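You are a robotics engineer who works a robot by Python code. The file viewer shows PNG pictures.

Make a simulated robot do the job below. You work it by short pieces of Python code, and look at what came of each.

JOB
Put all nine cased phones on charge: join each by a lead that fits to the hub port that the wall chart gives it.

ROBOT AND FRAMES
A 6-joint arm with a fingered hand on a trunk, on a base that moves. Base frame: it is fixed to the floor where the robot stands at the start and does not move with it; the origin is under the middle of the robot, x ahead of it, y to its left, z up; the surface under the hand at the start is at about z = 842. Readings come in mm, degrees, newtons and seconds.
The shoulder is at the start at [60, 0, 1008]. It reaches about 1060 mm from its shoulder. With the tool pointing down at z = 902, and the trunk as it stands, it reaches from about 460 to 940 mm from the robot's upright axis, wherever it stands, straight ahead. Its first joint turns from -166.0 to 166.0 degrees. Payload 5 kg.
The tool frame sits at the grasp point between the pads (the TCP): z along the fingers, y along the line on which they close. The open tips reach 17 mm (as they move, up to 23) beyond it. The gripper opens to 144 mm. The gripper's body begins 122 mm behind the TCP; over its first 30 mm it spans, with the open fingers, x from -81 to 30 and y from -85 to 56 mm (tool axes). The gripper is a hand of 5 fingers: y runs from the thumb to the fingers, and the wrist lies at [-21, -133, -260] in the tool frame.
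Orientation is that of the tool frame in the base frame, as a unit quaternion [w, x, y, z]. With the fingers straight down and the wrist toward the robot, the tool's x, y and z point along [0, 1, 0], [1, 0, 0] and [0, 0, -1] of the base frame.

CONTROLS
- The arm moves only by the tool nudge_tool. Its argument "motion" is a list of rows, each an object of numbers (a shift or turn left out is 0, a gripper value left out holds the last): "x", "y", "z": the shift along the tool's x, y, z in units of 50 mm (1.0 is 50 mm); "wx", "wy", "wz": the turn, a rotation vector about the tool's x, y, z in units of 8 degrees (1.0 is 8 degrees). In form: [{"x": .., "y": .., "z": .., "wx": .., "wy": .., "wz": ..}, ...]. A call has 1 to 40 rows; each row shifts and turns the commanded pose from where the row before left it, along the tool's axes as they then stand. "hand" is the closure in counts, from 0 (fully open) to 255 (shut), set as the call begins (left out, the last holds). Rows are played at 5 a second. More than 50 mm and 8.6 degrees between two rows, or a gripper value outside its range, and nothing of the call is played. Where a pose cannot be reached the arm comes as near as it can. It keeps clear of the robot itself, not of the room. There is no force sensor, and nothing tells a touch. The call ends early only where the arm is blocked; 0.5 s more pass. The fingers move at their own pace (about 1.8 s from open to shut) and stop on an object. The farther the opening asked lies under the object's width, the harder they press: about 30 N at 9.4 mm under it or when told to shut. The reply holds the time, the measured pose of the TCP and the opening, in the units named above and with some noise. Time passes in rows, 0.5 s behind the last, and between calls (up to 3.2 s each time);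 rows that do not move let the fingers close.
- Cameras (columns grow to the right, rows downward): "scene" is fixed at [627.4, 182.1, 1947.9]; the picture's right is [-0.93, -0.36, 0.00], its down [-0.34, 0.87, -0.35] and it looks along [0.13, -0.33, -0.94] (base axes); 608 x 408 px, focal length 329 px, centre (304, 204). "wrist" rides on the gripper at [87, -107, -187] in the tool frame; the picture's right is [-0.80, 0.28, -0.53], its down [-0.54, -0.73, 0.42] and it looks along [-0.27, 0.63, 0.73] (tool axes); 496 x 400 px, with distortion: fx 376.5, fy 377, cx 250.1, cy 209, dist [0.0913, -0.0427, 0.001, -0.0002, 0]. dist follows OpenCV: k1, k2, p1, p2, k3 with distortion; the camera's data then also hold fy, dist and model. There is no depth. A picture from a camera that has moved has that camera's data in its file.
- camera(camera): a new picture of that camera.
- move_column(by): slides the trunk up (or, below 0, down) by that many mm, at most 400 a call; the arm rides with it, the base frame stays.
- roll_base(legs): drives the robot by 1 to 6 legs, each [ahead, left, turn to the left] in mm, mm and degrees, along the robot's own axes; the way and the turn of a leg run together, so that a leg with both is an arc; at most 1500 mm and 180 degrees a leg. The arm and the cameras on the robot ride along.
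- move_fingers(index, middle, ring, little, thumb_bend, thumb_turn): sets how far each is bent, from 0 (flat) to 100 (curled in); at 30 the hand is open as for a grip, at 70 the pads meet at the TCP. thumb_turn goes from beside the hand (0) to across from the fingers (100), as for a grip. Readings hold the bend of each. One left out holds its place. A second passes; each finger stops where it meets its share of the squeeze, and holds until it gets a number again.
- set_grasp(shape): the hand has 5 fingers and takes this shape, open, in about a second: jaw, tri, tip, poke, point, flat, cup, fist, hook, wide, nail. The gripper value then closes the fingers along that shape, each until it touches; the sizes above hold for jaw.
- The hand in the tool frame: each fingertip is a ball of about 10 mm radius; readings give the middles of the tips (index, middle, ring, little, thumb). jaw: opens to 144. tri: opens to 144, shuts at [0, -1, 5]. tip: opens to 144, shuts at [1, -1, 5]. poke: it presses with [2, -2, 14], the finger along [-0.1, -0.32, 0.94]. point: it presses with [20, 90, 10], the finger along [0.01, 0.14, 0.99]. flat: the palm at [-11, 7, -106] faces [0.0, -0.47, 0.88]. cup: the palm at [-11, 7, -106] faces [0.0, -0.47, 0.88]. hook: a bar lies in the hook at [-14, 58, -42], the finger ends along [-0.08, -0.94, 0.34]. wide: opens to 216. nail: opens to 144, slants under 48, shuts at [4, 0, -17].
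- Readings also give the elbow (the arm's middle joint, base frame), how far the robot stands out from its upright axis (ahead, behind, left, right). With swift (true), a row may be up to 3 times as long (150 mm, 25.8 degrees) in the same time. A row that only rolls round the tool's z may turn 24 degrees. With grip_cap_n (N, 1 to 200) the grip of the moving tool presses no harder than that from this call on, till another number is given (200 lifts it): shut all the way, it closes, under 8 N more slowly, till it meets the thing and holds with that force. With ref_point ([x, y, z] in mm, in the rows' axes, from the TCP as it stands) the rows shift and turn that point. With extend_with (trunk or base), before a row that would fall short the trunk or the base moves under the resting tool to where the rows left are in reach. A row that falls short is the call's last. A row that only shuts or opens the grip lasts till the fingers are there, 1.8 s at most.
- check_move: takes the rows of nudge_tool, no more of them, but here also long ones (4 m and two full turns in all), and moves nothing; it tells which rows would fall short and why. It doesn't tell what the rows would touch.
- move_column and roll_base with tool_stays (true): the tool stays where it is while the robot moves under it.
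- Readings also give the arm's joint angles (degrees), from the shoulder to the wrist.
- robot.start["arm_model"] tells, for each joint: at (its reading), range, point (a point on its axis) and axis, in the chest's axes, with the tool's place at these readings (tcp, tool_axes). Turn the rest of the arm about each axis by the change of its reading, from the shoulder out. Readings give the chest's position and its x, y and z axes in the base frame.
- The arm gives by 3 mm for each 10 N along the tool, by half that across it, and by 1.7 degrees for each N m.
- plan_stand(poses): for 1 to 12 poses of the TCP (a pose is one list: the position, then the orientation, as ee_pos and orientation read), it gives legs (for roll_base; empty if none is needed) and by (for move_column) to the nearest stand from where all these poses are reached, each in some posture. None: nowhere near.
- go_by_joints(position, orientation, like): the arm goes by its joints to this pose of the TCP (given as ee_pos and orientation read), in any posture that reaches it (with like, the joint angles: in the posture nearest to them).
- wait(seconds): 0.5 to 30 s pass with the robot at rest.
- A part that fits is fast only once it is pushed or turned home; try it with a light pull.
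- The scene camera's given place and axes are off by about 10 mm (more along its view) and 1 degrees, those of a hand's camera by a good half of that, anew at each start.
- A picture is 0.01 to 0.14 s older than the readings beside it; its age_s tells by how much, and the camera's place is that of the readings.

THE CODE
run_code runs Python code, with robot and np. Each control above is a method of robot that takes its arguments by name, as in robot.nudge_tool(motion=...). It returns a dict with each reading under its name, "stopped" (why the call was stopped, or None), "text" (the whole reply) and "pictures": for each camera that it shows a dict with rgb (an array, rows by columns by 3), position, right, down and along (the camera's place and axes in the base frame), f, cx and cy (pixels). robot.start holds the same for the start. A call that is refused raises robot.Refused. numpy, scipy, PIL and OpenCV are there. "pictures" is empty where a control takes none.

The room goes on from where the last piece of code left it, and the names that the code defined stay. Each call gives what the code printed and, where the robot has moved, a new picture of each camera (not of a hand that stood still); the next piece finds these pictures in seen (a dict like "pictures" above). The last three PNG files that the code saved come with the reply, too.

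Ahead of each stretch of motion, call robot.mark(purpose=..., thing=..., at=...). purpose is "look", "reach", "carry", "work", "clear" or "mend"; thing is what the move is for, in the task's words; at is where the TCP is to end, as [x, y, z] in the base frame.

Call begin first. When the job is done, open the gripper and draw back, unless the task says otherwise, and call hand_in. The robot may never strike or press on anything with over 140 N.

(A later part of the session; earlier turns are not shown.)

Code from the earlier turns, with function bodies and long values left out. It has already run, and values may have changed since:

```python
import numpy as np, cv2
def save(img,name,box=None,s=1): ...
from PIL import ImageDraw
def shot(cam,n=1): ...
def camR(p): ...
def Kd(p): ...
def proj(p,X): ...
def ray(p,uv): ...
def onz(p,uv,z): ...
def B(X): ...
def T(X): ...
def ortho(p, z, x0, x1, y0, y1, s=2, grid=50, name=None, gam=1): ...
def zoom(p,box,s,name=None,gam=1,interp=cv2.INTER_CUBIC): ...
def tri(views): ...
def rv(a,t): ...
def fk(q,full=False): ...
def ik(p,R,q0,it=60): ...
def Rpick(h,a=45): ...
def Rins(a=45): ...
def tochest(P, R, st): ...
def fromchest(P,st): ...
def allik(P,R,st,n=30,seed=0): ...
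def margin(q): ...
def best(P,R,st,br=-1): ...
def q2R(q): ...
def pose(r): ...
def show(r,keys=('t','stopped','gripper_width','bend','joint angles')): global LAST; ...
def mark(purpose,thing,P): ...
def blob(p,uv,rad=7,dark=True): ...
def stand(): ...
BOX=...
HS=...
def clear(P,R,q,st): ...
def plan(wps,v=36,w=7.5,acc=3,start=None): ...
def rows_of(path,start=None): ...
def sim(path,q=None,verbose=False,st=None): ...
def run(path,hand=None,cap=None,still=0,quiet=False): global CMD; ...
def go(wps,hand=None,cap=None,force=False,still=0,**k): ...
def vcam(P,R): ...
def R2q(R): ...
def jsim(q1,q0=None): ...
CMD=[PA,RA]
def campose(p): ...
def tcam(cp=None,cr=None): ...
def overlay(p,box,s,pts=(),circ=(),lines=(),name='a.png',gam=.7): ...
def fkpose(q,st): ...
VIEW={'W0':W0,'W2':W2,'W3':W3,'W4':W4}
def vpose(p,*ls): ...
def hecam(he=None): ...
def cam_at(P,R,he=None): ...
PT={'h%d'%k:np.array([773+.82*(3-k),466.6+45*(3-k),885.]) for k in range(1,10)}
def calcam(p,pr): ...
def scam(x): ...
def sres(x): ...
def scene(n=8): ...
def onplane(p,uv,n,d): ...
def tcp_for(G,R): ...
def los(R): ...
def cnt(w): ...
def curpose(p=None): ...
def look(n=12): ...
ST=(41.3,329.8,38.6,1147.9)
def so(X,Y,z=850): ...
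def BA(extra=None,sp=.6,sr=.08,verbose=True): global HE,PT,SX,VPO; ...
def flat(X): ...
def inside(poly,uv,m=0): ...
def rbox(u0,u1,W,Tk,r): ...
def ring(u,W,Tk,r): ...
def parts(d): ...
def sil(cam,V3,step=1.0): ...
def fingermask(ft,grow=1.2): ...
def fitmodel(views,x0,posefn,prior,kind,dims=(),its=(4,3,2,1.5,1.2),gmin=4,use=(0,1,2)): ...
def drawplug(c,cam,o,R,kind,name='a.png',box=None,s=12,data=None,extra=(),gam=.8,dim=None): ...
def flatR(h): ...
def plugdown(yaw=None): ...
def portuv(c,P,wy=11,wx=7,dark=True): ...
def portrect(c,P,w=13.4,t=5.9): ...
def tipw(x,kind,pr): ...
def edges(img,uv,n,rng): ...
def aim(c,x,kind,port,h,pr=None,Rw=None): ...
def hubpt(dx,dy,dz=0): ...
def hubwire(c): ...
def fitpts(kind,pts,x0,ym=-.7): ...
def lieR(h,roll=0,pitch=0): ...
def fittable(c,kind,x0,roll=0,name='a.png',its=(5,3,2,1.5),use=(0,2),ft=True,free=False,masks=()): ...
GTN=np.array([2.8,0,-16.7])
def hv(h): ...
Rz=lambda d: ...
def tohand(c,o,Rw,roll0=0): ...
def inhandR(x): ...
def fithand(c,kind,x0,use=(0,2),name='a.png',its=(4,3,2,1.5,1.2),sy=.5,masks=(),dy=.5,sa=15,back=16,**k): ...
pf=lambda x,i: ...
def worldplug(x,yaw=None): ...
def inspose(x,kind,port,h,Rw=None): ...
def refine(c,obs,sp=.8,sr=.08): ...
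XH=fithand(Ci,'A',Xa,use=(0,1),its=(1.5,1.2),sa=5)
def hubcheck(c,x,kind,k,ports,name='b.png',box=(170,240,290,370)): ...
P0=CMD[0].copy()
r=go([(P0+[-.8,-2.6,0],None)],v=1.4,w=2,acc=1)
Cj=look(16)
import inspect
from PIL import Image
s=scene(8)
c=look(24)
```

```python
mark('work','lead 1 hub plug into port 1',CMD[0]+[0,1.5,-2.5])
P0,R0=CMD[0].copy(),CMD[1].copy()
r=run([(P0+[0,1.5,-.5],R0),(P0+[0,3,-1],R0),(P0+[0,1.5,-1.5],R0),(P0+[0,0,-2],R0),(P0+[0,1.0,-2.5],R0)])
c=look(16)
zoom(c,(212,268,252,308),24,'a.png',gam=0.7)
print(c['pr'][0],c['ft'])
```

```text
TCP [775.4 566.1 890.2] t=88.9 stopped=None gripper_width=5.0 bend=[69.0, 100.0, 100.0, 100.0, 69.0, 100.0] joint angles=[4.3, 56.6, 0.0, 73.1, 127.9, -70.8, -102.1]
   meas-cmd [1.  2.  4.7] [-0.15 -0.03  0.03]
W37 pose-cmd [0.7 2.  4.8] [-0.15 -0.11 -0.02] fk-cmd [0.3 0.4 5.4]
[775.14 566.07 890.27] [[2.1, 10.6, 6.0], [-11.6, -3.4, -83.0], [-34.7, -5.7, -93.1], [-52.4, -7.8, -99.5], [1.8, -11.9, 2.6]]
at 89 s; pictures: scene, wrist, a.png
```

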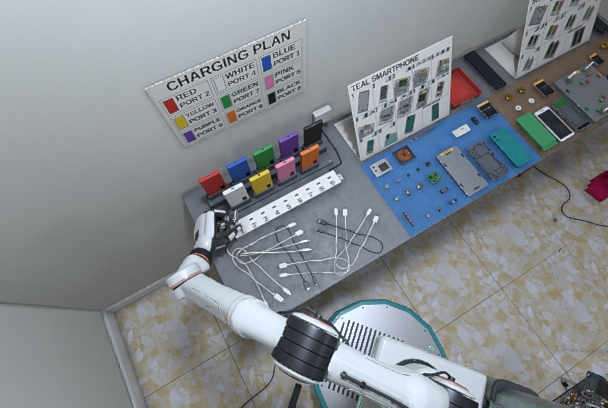

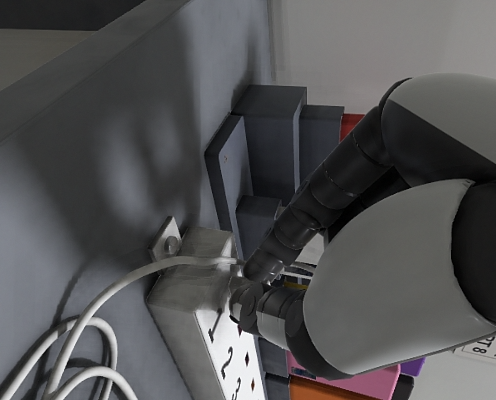

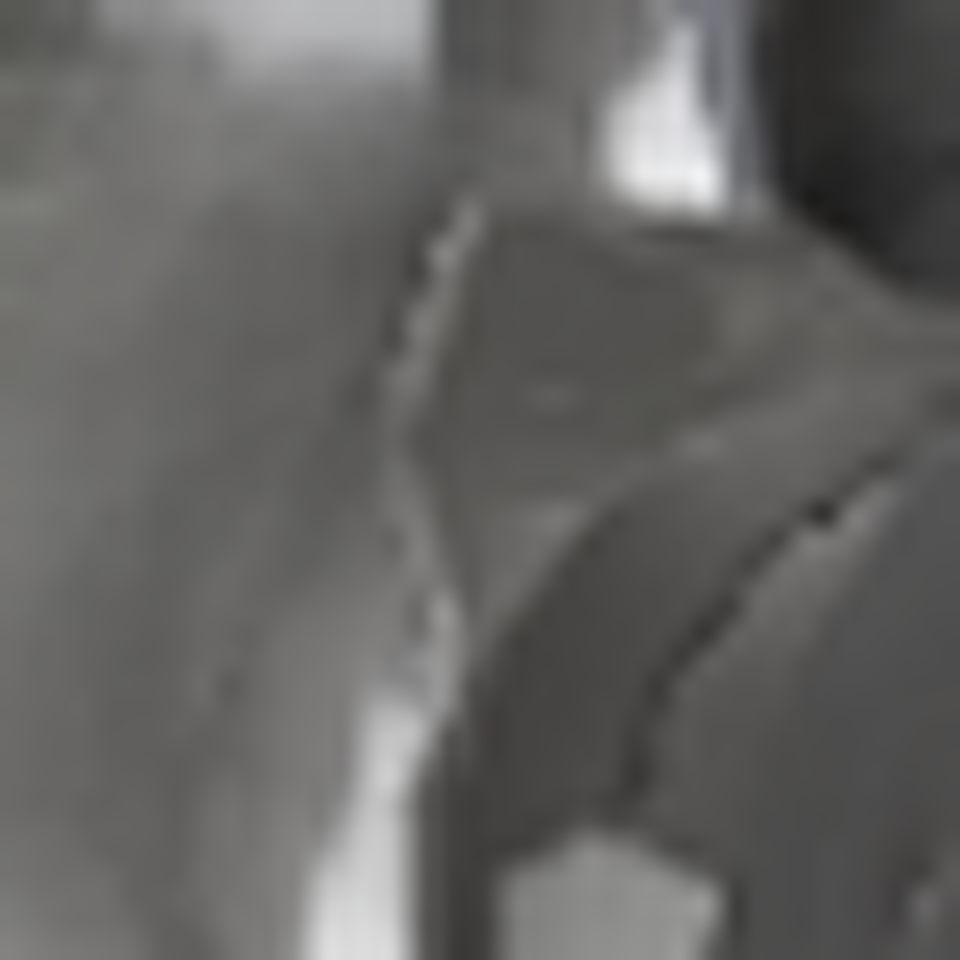

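```python
mark('work','light pull on lead 1 hub plug',[774.8,564.6,891.3])
r=run([(np.array([774.7,564.3,888.5]),R0),(np.array([774.8,564.4,891.3]),R0)])
c=look(16)
zoom(c,(212,268,252,308),24,'a.png',gam=0.7)
print(c['pr'][0],c['ft'])
```

```text
TCP [775.3 565.4 890.6] t=89.7 stopped=None gripper_width=4.8 bend=[69.0, 100.0, 100.0, 100.0, 69.0, 100.0] joint angles=[4.4, 56.3, 0.0, 73.4, 128.0, -70.6, -102.2]
   meas-cmd [ 0.5  1.  -0.7] [-0.01 -0.09  0.01]
W38 pose-cmd [ 0.7  0.6 -0.5] [-0.07 -0.08 -0.05] fk-cmd [-0.7 -0.9  0.4]
[775.48 565.01 890.85] [[2.1, 10.6, 6.0], [-11.6, -3.4, -83.0], [-34.7, -5.7, -93.1], [-52.4, -7.8, -99.5], [0.7, -11.6, 3.0]]
at 90 s; pictures: scene, wrist, a.png
```

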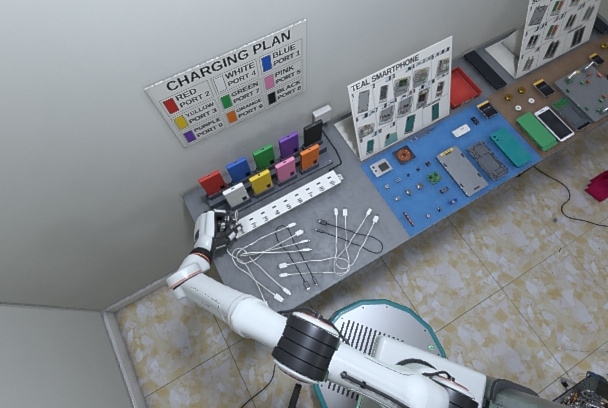

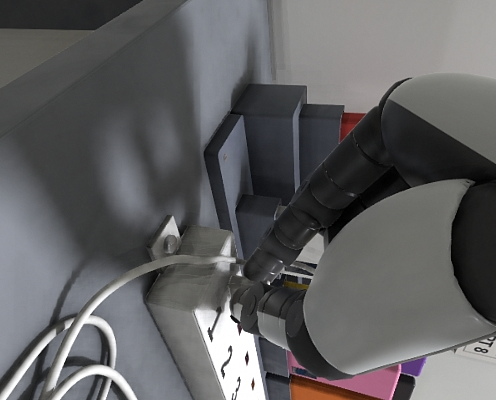

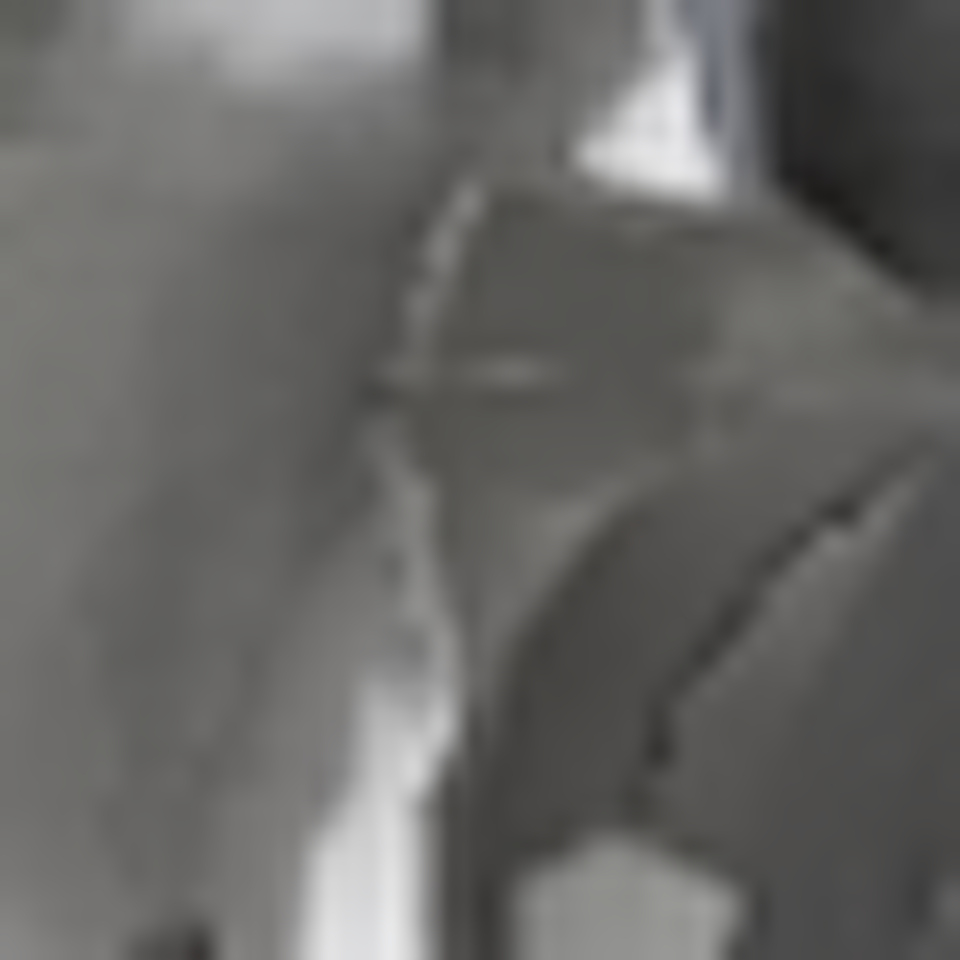

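```python
r=run([(np.array([774.8,564.6,892.4]),R0)])
c=look(16)
zoom(c,(212,268,252,308),24,'a.png',gam=0.7)
print(c['pr'][0],c['ft'])
```

```text
TCP [774.2 565.3 889.9] t=90.1 stopped=None gripper_width=4.8 bend=[69.0, 100.0, 100.0, 100.0, 69.0, 100.0] joint angles=[4.4, 56.1, 0.0, 73.5, 128.0, -70.6, -102.3]
   meas-cmd [-0.6  0.7 -2.5] [-0.02  0.14 -0.1 ]
W39 pose-cmd [-0.8  0.1 -1.8] [-0.02  0.14 -0.11] fk-cmd [-0.6 -1.1  1. ]
[774.05 564.66 890.61] [[2.1, 10.6, 6.0], [-11.6, -3.4, -83.0], [-34.7, -5.7, -93.1], [-52.4, -7.8, -99.5], [1.9, -12.4, 2.8]]
at 90 s; pictures: scene, wrist, a.png
```

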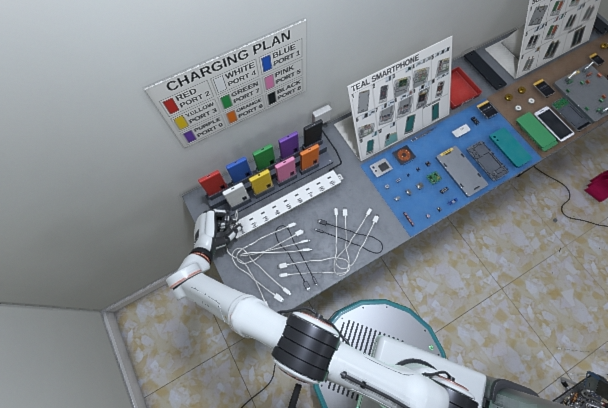

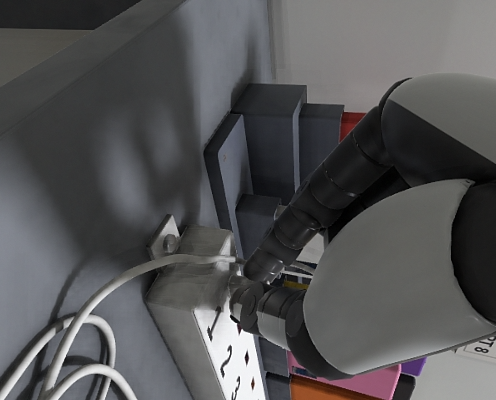

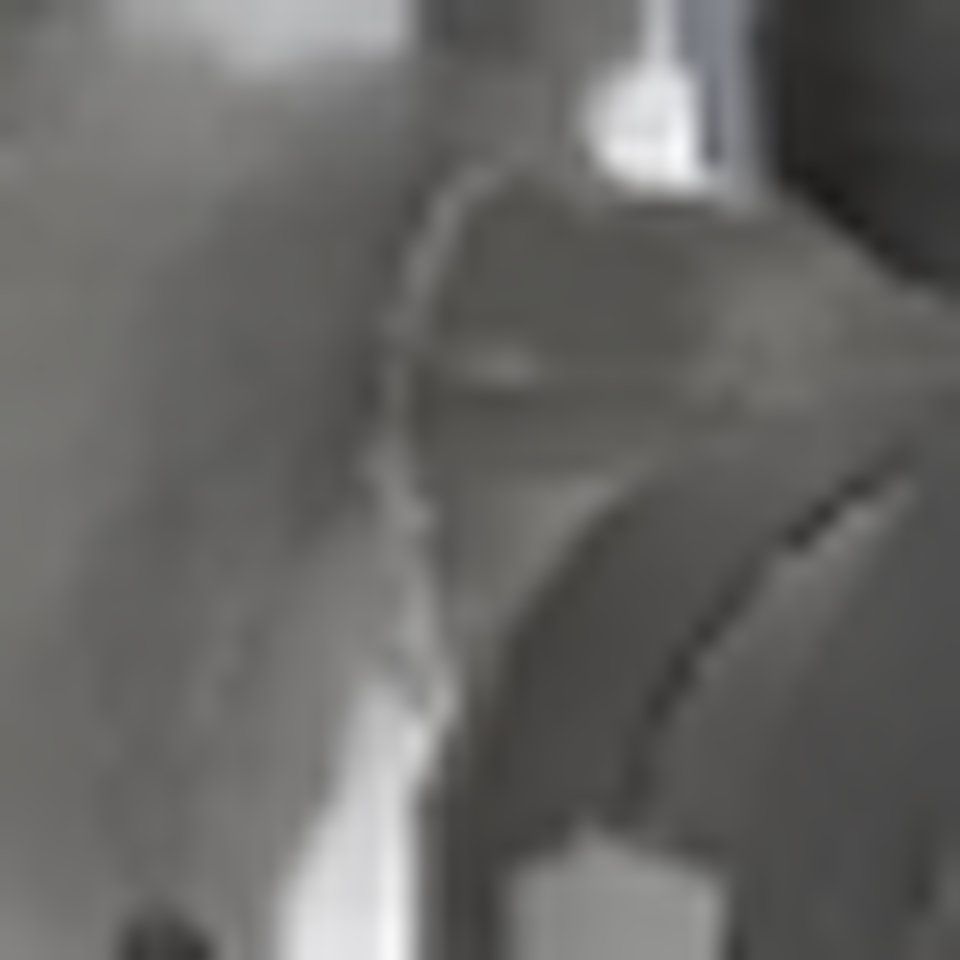

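```python
import linecache
print(run.__code__.co_filename, hubcheck.__code__.co_filename, go.__code__.co_filename)
ks=[k for k in linecache.cache if k[:4]==run.__code__.co_filename[:4]]
print(ks)
def montage(keys,box,s,name,cols=3,gam=.7):
    ims=[zoom(VIEW[k],box,s,None,gam) for k in keys]
    w,h=ims[0].size; rows=(len(ims)+cols-1)//cols
    M=Image.new('RGB',(w*cols,h*rows))
    for i,im in enumerate(ims):
        ImageDraw.Draw(im).text((4,4),keys[i],fill='yellow'); M.paste(im,((i%cols)*w,(i//cols)*h))
    M.save(name)
montage(['W7','W8','W9','W10','W11','W12'],(200,240,300,340),5,'a.png')
montage(['W13','W14','W15','W16','W17','W18'],(200,250,310,360),5,'b.png')
montage(['W19','W20','W21','W22','W23','W24'],(200,250,310,360),5,'c.png')
```

```text
code11 code64 code11
['code0', 'code1', 'code2', 'code3', 'code4', 'code5', 'code6', 'code7', 'code8', 'code9', 'code10', 'code11', 'code12', 'code13', 'code14', 'code15', 'code16', 'code17', 'code18', 'code19', 'code20', 'code21', 'code22', 'code23', 'code24', 'code25', 'code26', 'code27', 'code28', 'code29', 'code30', 'code31', 'code32', 'code33', 'code34', 'code35', 'code36', 'code37', 'code38', 'code39', 'code40', 'code41', 'code42', 'code43', 'code44', 'code45', 'code46', 'code47', 'code48', 'code49', 'code50', 'code51', 'code52', 'code53', 'code54', 'code55', 'code56', 'code57', 'code58', 'code59', 'code60', 'code61', 'code62', 'code63', 'code64', 'code65', 'code66', 'code67', 'code68', 'code69', 'code70', 'code71', 'code72', 'code73', 'code74', 'code75']
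at 90 s; pictures: a.png, b.png, c.png
```

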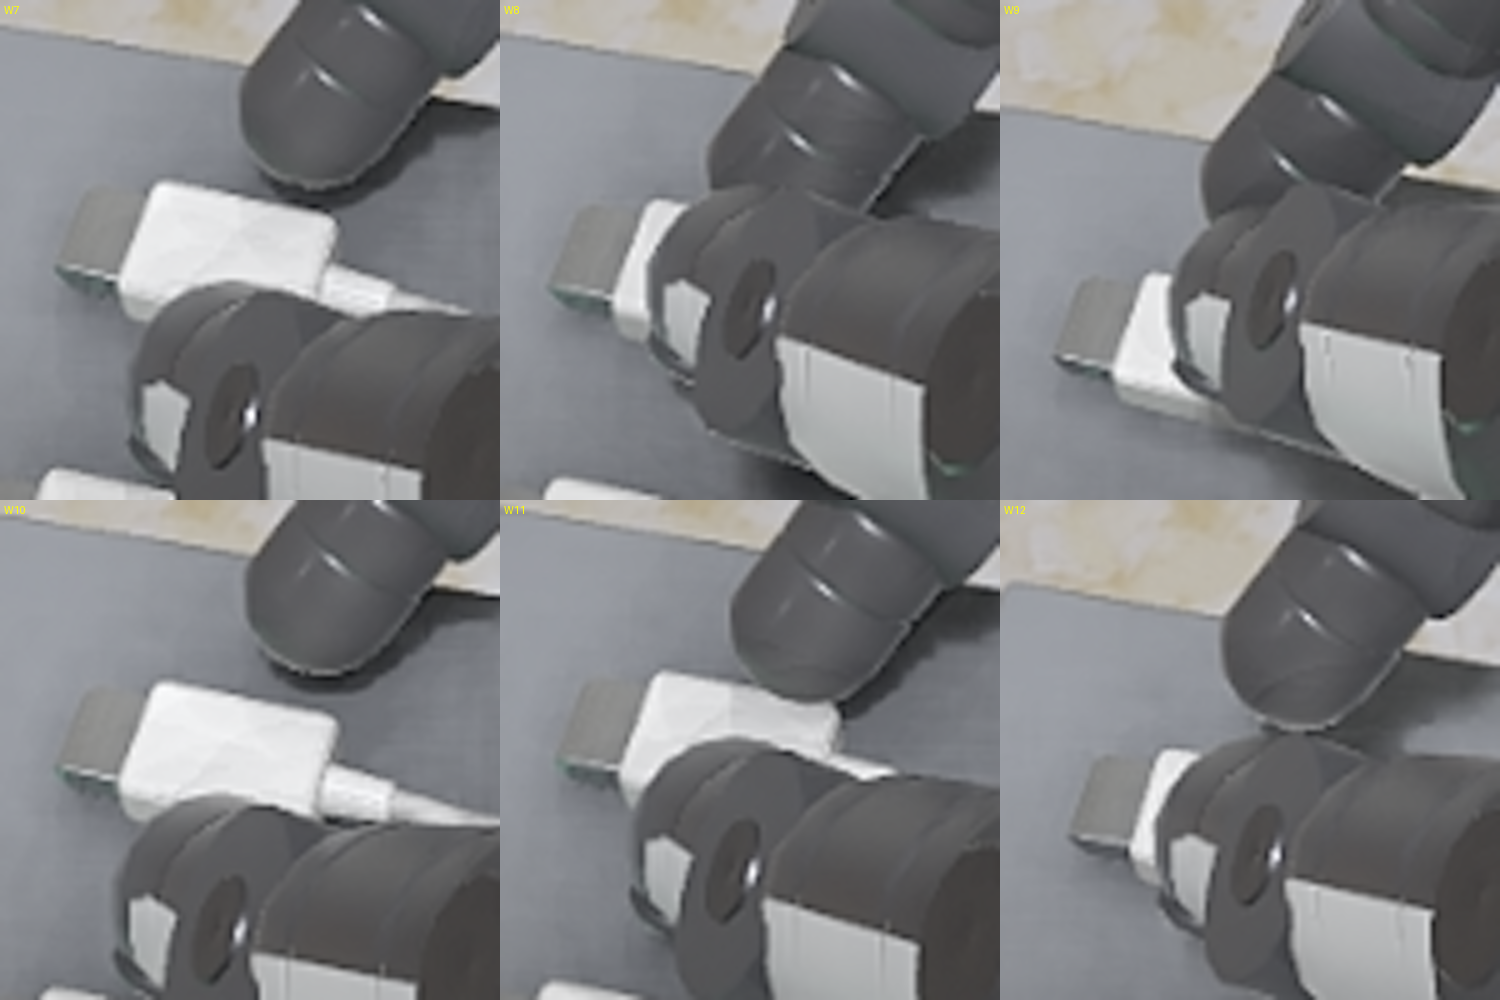

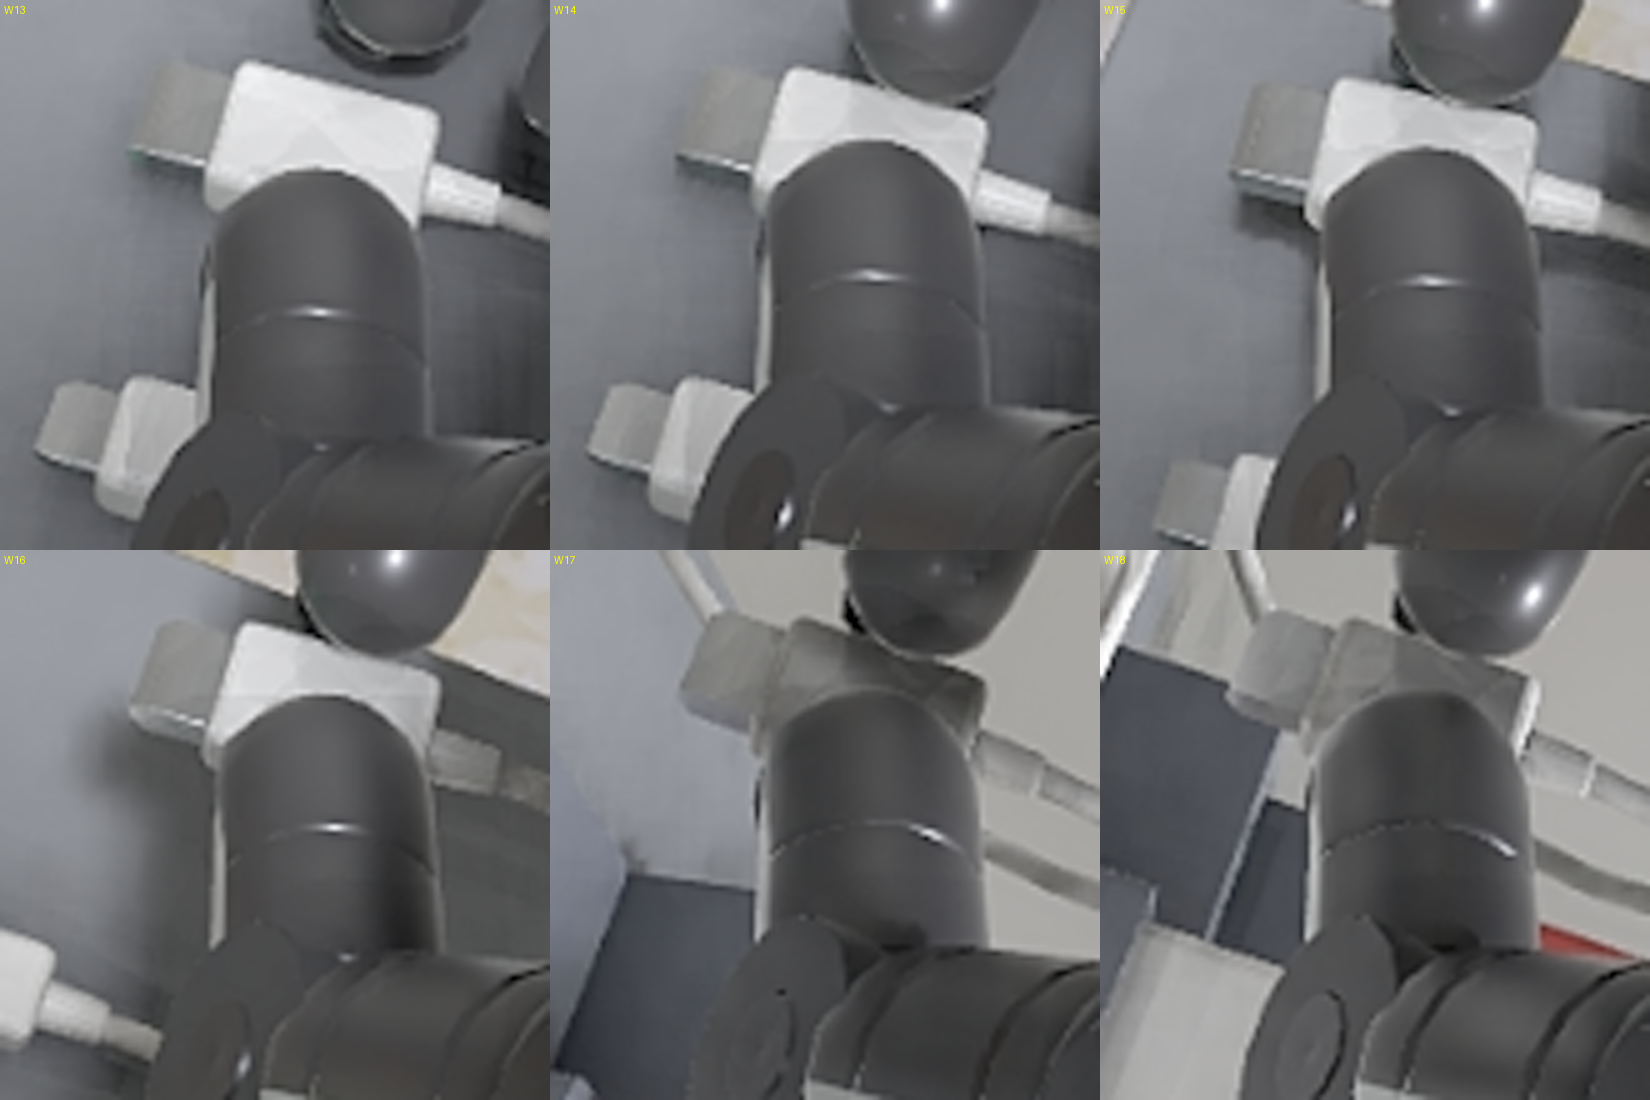

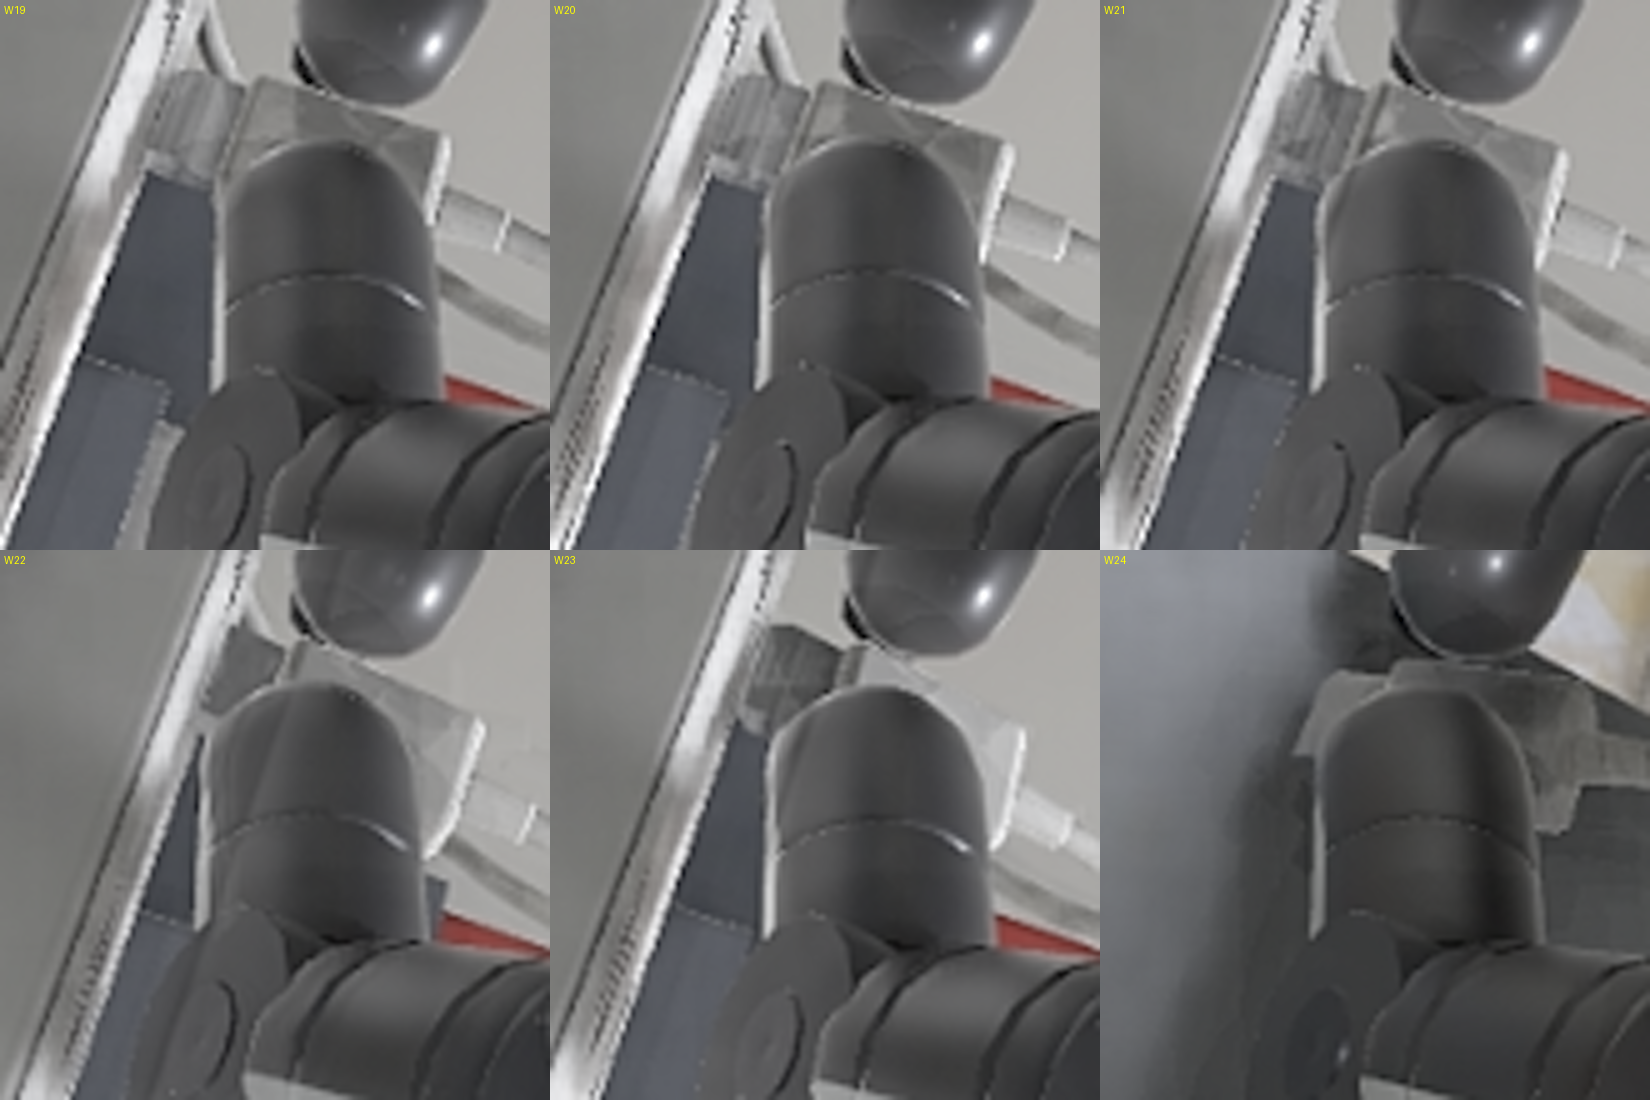

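```python
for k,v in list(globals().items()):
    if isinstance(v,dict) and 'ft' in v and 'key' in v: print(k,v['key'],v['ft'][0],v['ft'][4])
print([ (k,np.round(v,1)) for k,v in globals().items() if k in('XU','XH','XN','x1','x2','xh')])
c=look(16); zoom(c,(60,200,400,400),4,'a.png',gam=.6)
s=scene(16); zoom(s,(185,195,325,315),9,'b.png',gam=.8)
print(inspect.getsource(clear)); print(BOX); print(HS if 'HS' in globals() else None)
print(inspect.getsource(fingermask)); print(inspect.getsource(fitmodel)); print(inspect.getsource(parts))
```

```text
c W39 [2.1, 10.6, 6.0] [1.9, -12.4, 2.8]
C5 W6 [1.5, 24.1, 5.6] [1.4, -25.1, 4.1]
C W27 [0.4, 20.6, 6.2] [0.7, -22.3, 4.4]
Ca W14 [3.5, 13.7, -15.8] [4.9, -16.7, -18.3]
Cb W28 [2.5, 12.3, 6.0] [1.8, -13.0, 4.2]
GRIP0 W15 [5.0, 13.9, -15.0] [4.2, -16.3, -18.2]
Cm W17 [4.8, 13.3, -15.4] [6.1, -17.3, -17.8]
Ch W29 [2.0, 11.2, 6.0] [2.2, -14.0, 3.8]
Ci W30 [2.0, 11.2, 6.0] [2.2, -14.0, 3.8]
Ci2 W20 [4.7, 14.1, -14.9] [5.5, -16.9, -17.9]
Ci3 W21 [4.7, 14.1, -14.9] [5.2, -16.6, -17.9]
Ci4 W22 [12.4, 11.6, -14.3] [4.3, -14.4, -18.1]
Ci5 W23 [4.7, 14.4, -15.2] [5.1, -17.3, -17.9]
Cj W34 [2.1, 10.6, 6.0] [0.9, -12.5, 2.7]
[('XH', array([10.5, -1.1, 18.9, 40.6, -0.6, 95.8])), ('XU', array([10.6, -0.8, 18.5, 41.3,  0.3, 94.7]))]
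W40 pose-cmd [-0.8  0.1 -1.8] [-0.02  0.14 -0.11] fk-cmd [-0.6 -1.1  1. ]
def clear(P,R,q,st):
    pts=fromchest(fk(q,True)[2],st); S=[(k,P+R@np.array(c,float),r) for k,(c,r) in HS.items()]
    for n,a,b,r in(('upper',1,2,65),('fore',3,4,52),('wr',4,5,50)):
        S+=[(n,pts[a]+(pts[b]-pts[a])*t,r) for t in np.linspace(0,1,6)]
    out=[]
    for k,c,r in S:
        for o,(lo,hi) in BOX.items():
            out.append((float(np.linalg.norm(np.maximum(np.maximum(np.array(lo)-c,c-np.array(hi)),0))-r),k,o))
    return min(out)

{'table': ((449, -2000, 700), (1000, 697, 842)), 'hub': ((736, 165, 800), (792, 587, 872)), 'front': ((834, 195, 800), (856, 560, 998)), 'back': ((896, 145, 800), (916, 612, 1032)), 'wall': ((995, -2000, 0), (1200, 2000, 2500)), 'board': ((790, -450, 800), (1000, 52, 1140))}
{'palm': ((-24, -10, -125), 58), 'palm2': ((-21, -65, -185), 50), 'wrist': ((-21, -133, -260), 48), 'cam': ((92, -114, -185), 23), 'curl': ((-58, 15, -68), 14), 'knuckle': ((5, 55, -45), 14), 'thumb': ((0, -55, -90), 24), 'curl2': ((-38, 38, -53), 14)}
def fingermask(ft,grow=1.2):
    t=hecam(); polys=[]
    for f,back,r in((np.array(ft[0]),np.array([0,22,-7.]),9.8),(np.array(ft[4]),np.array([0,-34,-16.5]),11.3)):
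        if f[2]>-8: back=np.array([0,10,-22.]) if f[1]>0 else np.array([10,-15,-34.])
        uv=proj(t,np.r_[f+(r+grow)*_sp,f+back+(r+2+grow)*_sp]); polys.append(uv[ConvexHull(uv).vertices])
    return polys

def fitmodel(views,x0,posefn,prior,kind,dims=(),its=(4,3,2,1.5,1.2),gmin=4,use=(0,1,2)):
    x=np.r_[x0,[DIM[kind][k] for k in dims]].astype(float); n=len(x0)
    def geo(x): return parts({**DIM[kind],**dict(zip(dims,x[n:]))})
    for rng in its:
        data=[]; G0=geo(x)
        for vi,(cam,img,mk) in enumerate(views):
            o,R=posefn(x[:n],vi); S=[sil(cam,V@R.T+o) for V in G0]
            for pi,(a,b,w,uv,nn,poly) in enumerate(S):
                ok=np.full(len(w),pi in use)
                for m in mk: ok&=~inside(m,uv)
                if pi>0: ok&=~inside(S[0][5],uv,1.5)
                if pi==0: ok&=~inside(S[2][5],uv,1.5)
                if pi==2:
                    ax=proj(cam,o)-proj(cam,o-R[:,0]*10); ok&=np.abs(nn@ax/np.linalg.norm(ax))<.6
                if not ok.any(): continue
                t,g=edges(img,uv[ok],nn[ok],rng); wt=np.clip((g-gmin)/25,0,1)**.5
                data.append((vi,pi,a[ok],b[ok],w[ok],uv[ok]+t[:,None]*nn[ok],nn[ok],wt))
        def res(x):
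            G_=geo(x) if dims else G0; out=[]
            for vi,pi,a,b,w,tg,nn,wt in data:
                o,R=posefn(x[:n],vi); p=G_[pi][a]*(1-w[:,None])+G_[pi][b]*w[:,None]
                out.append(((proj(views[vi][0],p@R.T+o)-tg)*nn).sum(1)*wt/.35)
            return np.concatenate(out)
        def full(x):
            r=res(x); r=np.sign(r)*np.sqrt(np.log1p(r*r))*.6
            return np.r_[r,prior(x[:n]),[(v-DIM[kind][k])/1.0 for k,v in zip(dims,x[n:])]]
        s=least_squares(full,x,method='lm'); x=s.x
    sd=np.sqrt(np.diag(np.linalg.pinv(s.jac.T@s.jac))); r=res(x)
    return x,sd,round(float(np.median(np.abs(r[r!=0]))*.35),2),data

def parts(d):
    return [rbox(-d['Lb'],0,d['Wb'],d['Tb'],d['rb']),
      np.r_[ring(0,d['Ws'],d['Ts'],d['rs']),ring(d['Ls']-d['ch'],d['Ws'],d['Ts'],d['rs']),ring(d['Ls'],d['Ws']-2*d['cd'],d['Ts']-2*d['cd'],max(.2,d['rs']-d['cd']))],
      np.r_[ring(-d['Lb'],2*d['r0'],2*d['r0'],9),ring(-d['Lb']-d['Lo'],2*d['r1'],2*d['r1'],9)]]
at 90 s; pictures: a.png, b.png
```

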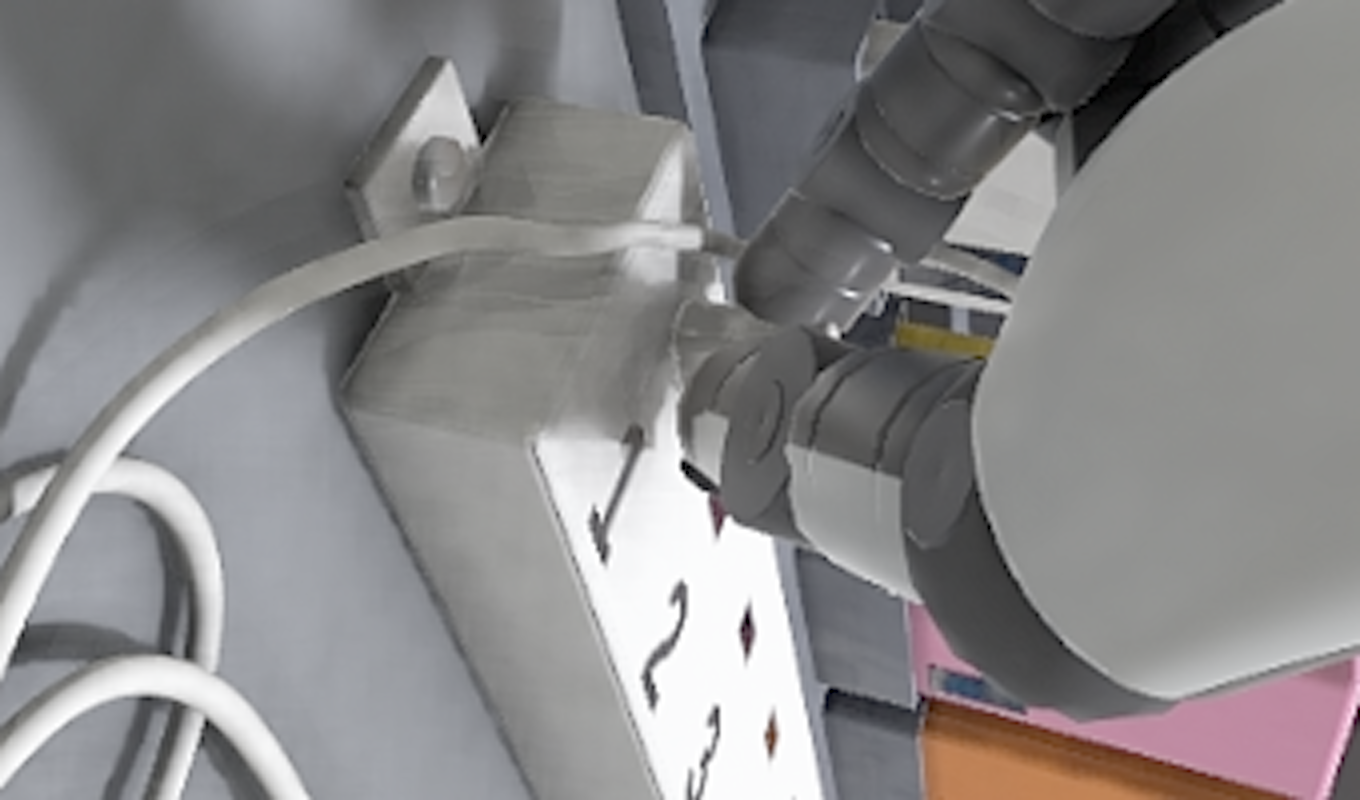

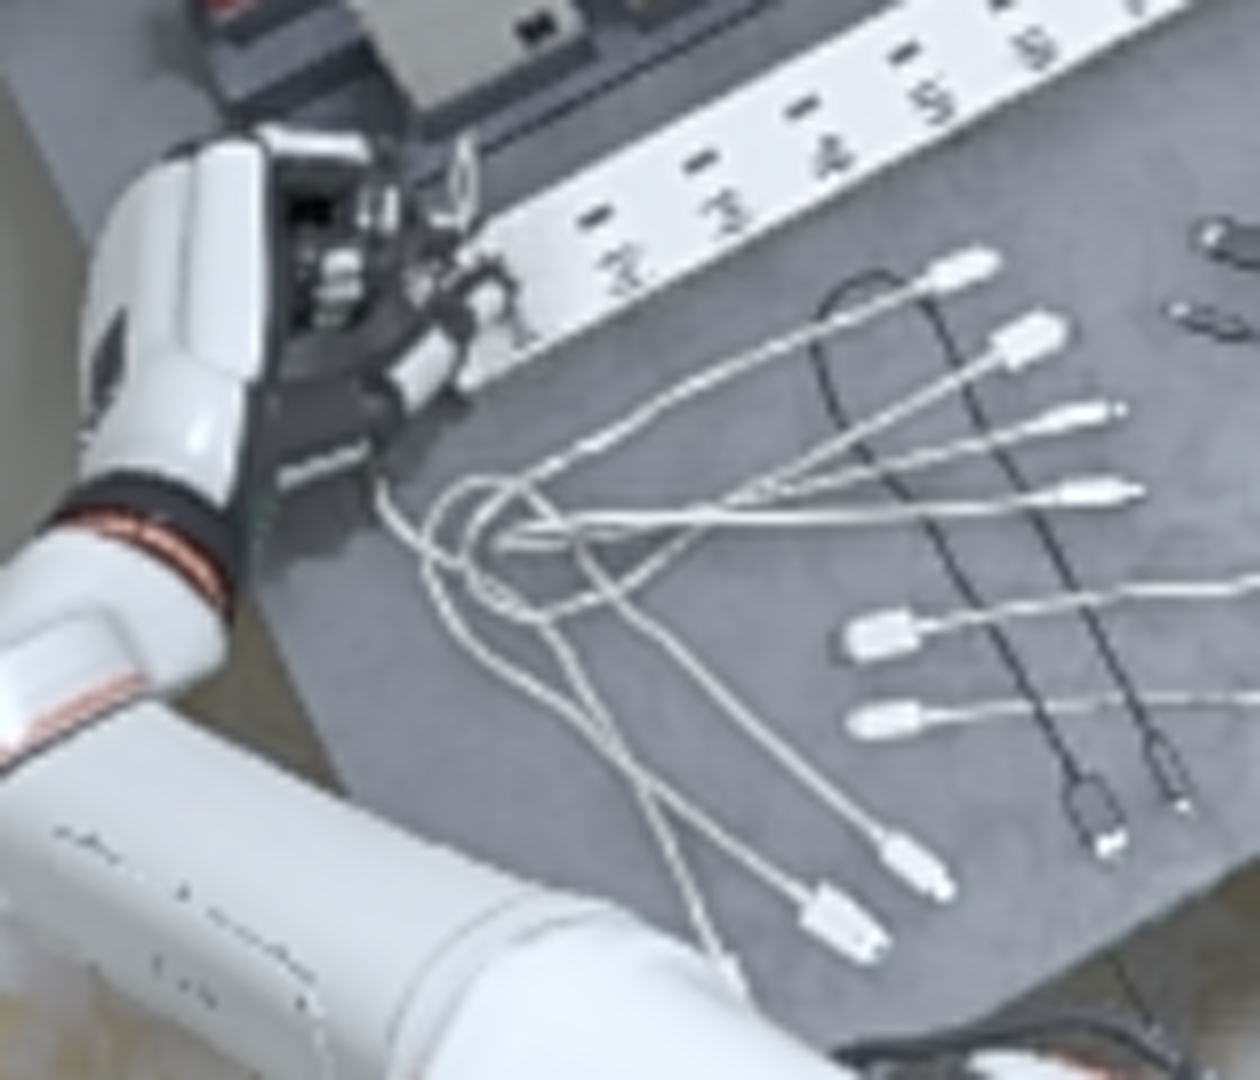

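```python
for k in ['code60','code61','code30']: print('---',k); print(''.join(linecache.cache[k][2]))
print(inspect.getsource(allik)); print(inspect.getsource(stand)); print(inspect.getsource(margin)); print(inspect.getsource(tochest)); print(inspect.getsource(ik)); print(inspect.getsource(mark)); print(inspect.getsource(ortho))
print(ST, stand())
print([ (j['range']) for j in robot.start['arm_model']['joints']] if 'joints' in robot.start['arm_model'] else robot.start['arm_model'])
```

```text
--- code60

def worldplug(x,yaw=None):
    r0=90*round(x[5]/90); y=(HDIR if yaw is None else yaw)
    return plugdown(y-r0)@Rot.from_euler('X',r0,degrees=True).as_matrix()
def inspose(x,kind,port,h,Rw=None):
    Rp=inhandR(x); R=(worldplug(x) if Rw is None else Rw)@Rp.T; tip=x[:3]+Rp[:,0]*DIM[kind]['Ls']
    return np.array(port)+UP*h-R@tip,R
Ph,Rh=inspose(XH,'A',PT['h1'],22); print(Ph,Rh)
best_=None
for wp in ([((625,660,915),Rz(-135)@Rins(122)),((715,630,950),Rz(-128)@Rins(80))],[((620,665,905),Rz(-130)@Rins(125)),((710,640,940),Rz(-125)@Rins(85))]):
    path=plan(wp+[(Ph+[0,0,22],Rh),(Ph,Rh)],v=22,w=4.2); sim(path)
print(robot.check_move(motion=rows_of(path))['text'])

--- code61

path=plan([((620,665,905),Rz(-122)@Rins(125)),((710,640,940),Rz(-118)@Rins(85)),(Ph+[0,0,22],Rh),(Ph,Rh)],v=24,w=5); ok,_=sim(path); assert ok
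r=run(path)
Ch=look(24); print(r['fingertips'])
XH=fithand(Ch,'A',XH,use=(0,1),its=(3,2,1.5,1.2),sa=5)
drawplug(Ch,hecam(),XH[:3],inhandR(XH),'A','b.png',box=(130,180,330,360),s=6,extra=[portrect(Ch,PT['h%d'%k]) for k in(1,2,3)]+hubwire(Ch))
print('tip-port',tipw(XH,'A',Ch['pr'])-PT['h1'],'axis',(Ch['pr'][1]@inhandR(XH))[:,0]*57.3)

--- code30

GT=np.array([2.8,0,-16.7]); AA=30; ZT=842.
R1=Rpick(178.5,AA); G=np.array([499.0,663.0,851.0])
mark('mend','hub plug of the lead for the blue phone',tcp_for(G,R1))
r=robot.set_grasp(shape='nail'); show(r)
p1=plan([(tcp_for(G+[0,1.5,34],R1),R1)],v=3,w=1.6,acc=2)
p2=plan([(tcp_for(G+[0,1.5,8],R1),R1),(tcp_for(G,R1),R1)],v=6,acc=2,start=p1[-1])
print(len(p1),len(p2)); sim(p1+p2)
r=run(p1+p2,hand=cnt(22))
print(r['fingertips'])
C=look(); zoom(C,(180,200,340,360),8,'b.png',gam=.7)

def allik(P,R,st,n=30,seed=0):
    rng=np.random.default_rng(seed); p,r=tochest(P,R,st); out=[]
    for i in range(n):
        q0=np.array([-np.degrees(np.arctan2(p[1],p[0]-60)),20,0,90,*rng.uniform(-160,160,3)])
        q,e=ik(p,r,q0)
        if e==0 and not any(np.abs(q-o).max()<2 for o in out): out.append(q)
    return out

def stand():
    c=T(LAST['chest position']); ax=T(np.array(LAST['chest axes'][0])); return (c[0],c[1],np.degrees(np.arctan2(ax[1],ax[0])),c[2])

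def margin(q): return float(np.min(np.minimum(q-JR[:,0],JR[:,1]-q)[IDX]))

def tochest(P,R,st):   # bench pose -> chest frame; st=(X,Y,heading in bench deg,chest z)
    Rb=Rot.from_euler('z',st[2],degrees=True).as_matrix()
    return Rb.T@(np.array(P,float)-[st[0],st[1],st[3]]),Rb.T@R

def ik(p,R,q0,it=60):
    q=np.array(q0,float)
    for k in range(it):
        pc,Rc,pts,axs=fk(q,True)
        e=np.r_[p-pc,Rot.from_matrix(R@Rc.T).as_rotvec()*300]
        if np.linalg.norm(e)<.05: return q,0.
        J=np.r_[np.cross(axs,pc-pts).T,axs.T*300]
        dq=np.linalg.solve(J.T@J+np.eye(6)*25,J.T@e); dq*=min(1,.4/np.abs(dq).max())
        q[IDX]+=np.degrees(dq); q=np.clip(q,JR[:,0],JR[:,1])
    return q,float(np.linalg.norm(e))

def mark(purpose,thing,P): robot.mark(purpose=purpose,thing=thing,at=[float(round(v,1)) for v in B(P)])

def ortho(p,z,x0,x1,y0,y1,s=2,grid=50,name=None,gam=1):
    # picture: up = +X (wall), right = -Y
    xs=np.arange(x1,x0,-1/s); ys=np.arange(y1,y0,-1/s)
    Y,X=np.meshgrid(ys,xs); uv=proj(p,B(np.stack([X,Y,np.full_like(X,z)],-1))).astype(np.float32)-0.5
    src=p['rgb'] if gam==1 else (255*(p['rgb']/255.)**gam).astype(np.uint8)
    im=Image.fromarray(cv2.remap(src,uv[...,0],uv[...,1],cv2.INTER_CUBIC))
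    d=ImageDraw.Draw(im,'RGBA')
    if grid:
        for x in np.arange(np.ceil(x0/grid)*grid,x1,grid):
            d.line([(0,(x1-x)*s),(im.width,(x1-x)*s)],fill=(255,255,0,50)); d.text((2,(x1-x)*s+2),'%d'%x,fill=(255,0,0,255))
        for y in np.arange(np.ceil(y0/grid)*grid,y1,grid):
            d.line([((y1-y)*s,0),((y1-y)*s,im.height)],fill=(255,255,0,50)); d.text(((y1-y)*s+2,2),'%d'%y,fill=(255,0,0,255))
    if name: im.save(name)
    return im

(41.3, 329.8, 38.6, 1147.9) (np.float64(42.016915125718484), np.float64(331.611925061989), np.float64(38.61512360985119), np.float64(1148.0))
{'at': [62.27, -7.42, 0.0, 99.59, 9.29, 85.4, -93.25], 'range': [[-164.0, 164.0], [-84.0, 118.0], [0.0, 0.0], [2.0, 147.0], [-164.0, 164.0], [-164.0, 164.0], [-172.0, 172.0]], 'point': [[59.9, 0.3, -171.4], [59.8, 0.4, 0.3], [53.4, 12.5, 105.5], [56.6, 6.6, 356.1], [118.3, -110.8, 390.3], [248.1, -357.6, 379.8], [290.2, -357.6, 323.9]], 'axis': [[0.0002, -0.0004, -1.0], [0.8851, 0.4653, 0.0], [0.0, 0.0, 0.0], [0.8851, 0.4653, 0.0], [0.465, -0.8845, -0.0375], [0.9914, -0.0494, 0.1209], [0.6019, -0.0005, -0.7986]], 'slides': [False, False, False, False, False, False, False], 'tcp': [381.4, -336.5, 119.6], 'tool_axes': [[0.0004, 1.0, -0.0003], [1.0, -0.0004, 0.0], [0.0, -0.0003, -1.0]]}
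at 90 s; pictures: none, as the robot has not moved
```

```python
GT=GTN.copy()
PL={'L1C':(497,607,175),'L2A':(503,562,-160),'L2C':(505,528,-160),'L3A':(653,394,-95),'L3C':(690,402,-95),'L4A':(590,402,-110),'L4C':(620,392,-110),'L5A':(487,463,180),'L5R':(487,433,180),'L6A':(582,497,70),'L6C':(554,510,70),'L7A':(635,215,-28),'L7C':(652,241,-28),'L8A':(558,135,-66),'L8C':(595,140,-66),'L9A':(644,304,38),'L9R':(622,330,38)}
def sols(P,R,st,n=14):
    out=[]
    for q in allik(P,R,st,n):
        c=clear(P,R,q,st)
        out.append((q,margin(q),c))
    return out
def fmt(S): return ' | '.join('%s m%.0f c%.0f%s'%(np.round(q[[0,1,3,4,5,6]]).astype(int).tolist(),m,c[0],c[1][:4]) for q,m,c in S)
for st in [stand(),(110,330,38.6,1148),(110,200,20,1148)]:
    print('STAND',np.round(st,0))
    for k in ['L2A','L3A','L4A','L6A','L7A','L8A','L9A']:
        x,y,h=PL[k]; R=Rpick(h,30); print(k,fmt(sols(tcp_for((x,y,854),R),R,st)))
    for k,P in [('h2',PT['h2']+[0,0,25]),('h9',PT['h9']+[0,0,25]),('red',(909,565,1050)),('black',(905,189,1050))]:
        R=Rins(55); print(k,fmt(sols(tcp_for(P,R),R,st)))
```

```text
STAND [  42.  332.   39. 1148.]
L2A [28, 52, 86, 5, 94, -135] m37 c9curl
L3A [26, 72, 47, -62, 134, 159] m13 c9curl
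L4A 
L6A [32, 27, 141, 161, 39, -144] m3 c9curl | [32, 27, 141, 2, -39, 56] m6 c9curl
L7A [35, 40, 112, -83, 60, 170] m2 c9curl | [35, 40, 112, 129, -60, 23] m35 c9curl
L8A [44, 45, 102, -67, 79, 169] m3 c9curl | [44, 45, 102, 158, -79, 34] m6 c9curl
L9A [46, 30, 134, 25, -35, 47] m13 c9curl
h2 [38, 41, 97, -87, -43, 22] m50 c26curl
h9 [67, 51, 80, -100, -70, 31] m64 c31curl
red [34, 51, 56, 34, 56, -138] m34 c27knuc | [34, 51, 56, -116, -56, 72] m48 c27knuc
black 
STAND [ 110.  330.   39. 1148.]
L2A [26, 45, 101, 10, 85, -135] m37 c9curl
L3A 
L4A 
L6A 
L7A [34, 34, 125, 124, -58, 30] m22 c9curl
L8A [45, 38, 115, 153, -73, 37] m11 c9curl
L9A [48, 26, 145, 22, -42, 52] m2 c9curl
h2 [37, 34, 111, -78, -42, 11] m36 c26curl | [37, 34, 111, 80, 42, 170] m2 c26curl
h9 [70, 43, 94, -99, -68, 23] m53 c31curl | [70, 43, 94, 44, 68, 165] m7 c31curl
red [33, 38, 77, 43, 49, -145] m27 c27knuc | [33, 38, 77, -111, -49, 60] m53 c27knuc
black [65, 50, 56, 27, 84, -170] m2 c27knuc | [65, 50, 56, -104, -84, 59] m54 c27knuc
STAND [ 110  200   20 1148]
L2A [-7, 49, 92, -113, -83, 104] m51 c9curl | [-7, 49, 92, 20, 83, -124] m48 c9curl
L3A 
L4A [-4, 59, 73, -31, 115, -167] m5 c9curl
L6A [-18, 26, 143, 41, -43, 47] m4 c9curl
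L7A [-4, 36, 120, 144, -67, 35] m20 c9curl
L8A 
L9A [0, 26, 144, 57, -45, 45] m3 c9curl
h2 [2, 35, 108, -68, -30, 8] m39 c26curl
h9 [38, 35, 109, -90, -55, 14] m38 c31curl | [38, 35, 109, 61, 55, 165] m7 c31curl
red [1, 42, 71, 40, 39, -128] m44 c27knuc | [1, 42, 71, -120, -39, 72] m44 c27knuc
black [35, 39, 76, 37, 68, -164] m8 c27knuc | [35, 39, 76, -106, -68, 53] m58 c27knuc
at 90 s; pictures: none, as the robot has not moved
```

```python
P0,R0=np.array([774.8,564.4,890.8]),CMD[1].copy(); zt=R0[:,2]
R1=Rpick(175,30); G=np.array([503,607,854.])
Pv=tcp_for(G,R1)+los(R1)*85
p1=plan([(P0-zt*45,R0),((720,625,965),Rz(-118)@Rins(75)),((630,655,945),Rz(-122)@Rins(125)),(Pv,R1)],v=26,w=5.5,start=[P0,R0])
ok,q=sim(p1); print(Pv)
if ok:
    mark('clear','hub plug in port 1',P0-zt*45)
    r=run([(P0,R0)]*2+p1[:4],hand=cnt(26)) if False else None
    r=run([(P0,R0)]*2+p1,hand=cnt(26))
    c=look(12); zoom(c,(0,0,496,400),2.5,'a.png',gam=.8)
    s=scene(12); ortho(s,845,430,950,330,720,s=2.4,name='b.png')
```

```text
sim: rows 43 err 0.0 jump 23 margin 9 q5 22..84 clear 22 ('curl2', 'front') q [  33.   37.    0.  101. -111.  -84.  108.]
[496.19 564.21 911.27]
TCP [512.4 596.6 913.2] t=98.5 stopped=None gripper_width=25.8 bend=[62.0, 93.0, 95.0, 96.0, 63.0, 100.0] joint angles=[34.1, 31.7, 0.0, 110.7, -102.1, -69.0, 108.3]
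   meas-cmd [-1.  -0.8 -3. ] [-0.23 -0.03  0.14]
TCP [496.9 564.7 909.3] t=99.9 stopped=None gripper_width=25.8 bend=[62.0, 93.0, 95.0, 96.0, 63.0, 100.0] joint angles=[33.2, 37.2, 0.0, 101.2, -111.2, -84.0, 108.2]
   meas-cmd [ 0.7  0.5 -2. ] [ 0.02 -0.1   0.2 ]
W41 pose-cmd [ 0.4  0.4 -1.1] [ 0.01 -0.08  0.19] fk-cmd [-0.4 -0.2 -0.8]
at 100 s; pictures: scene, wrist, a.png, b.png
```

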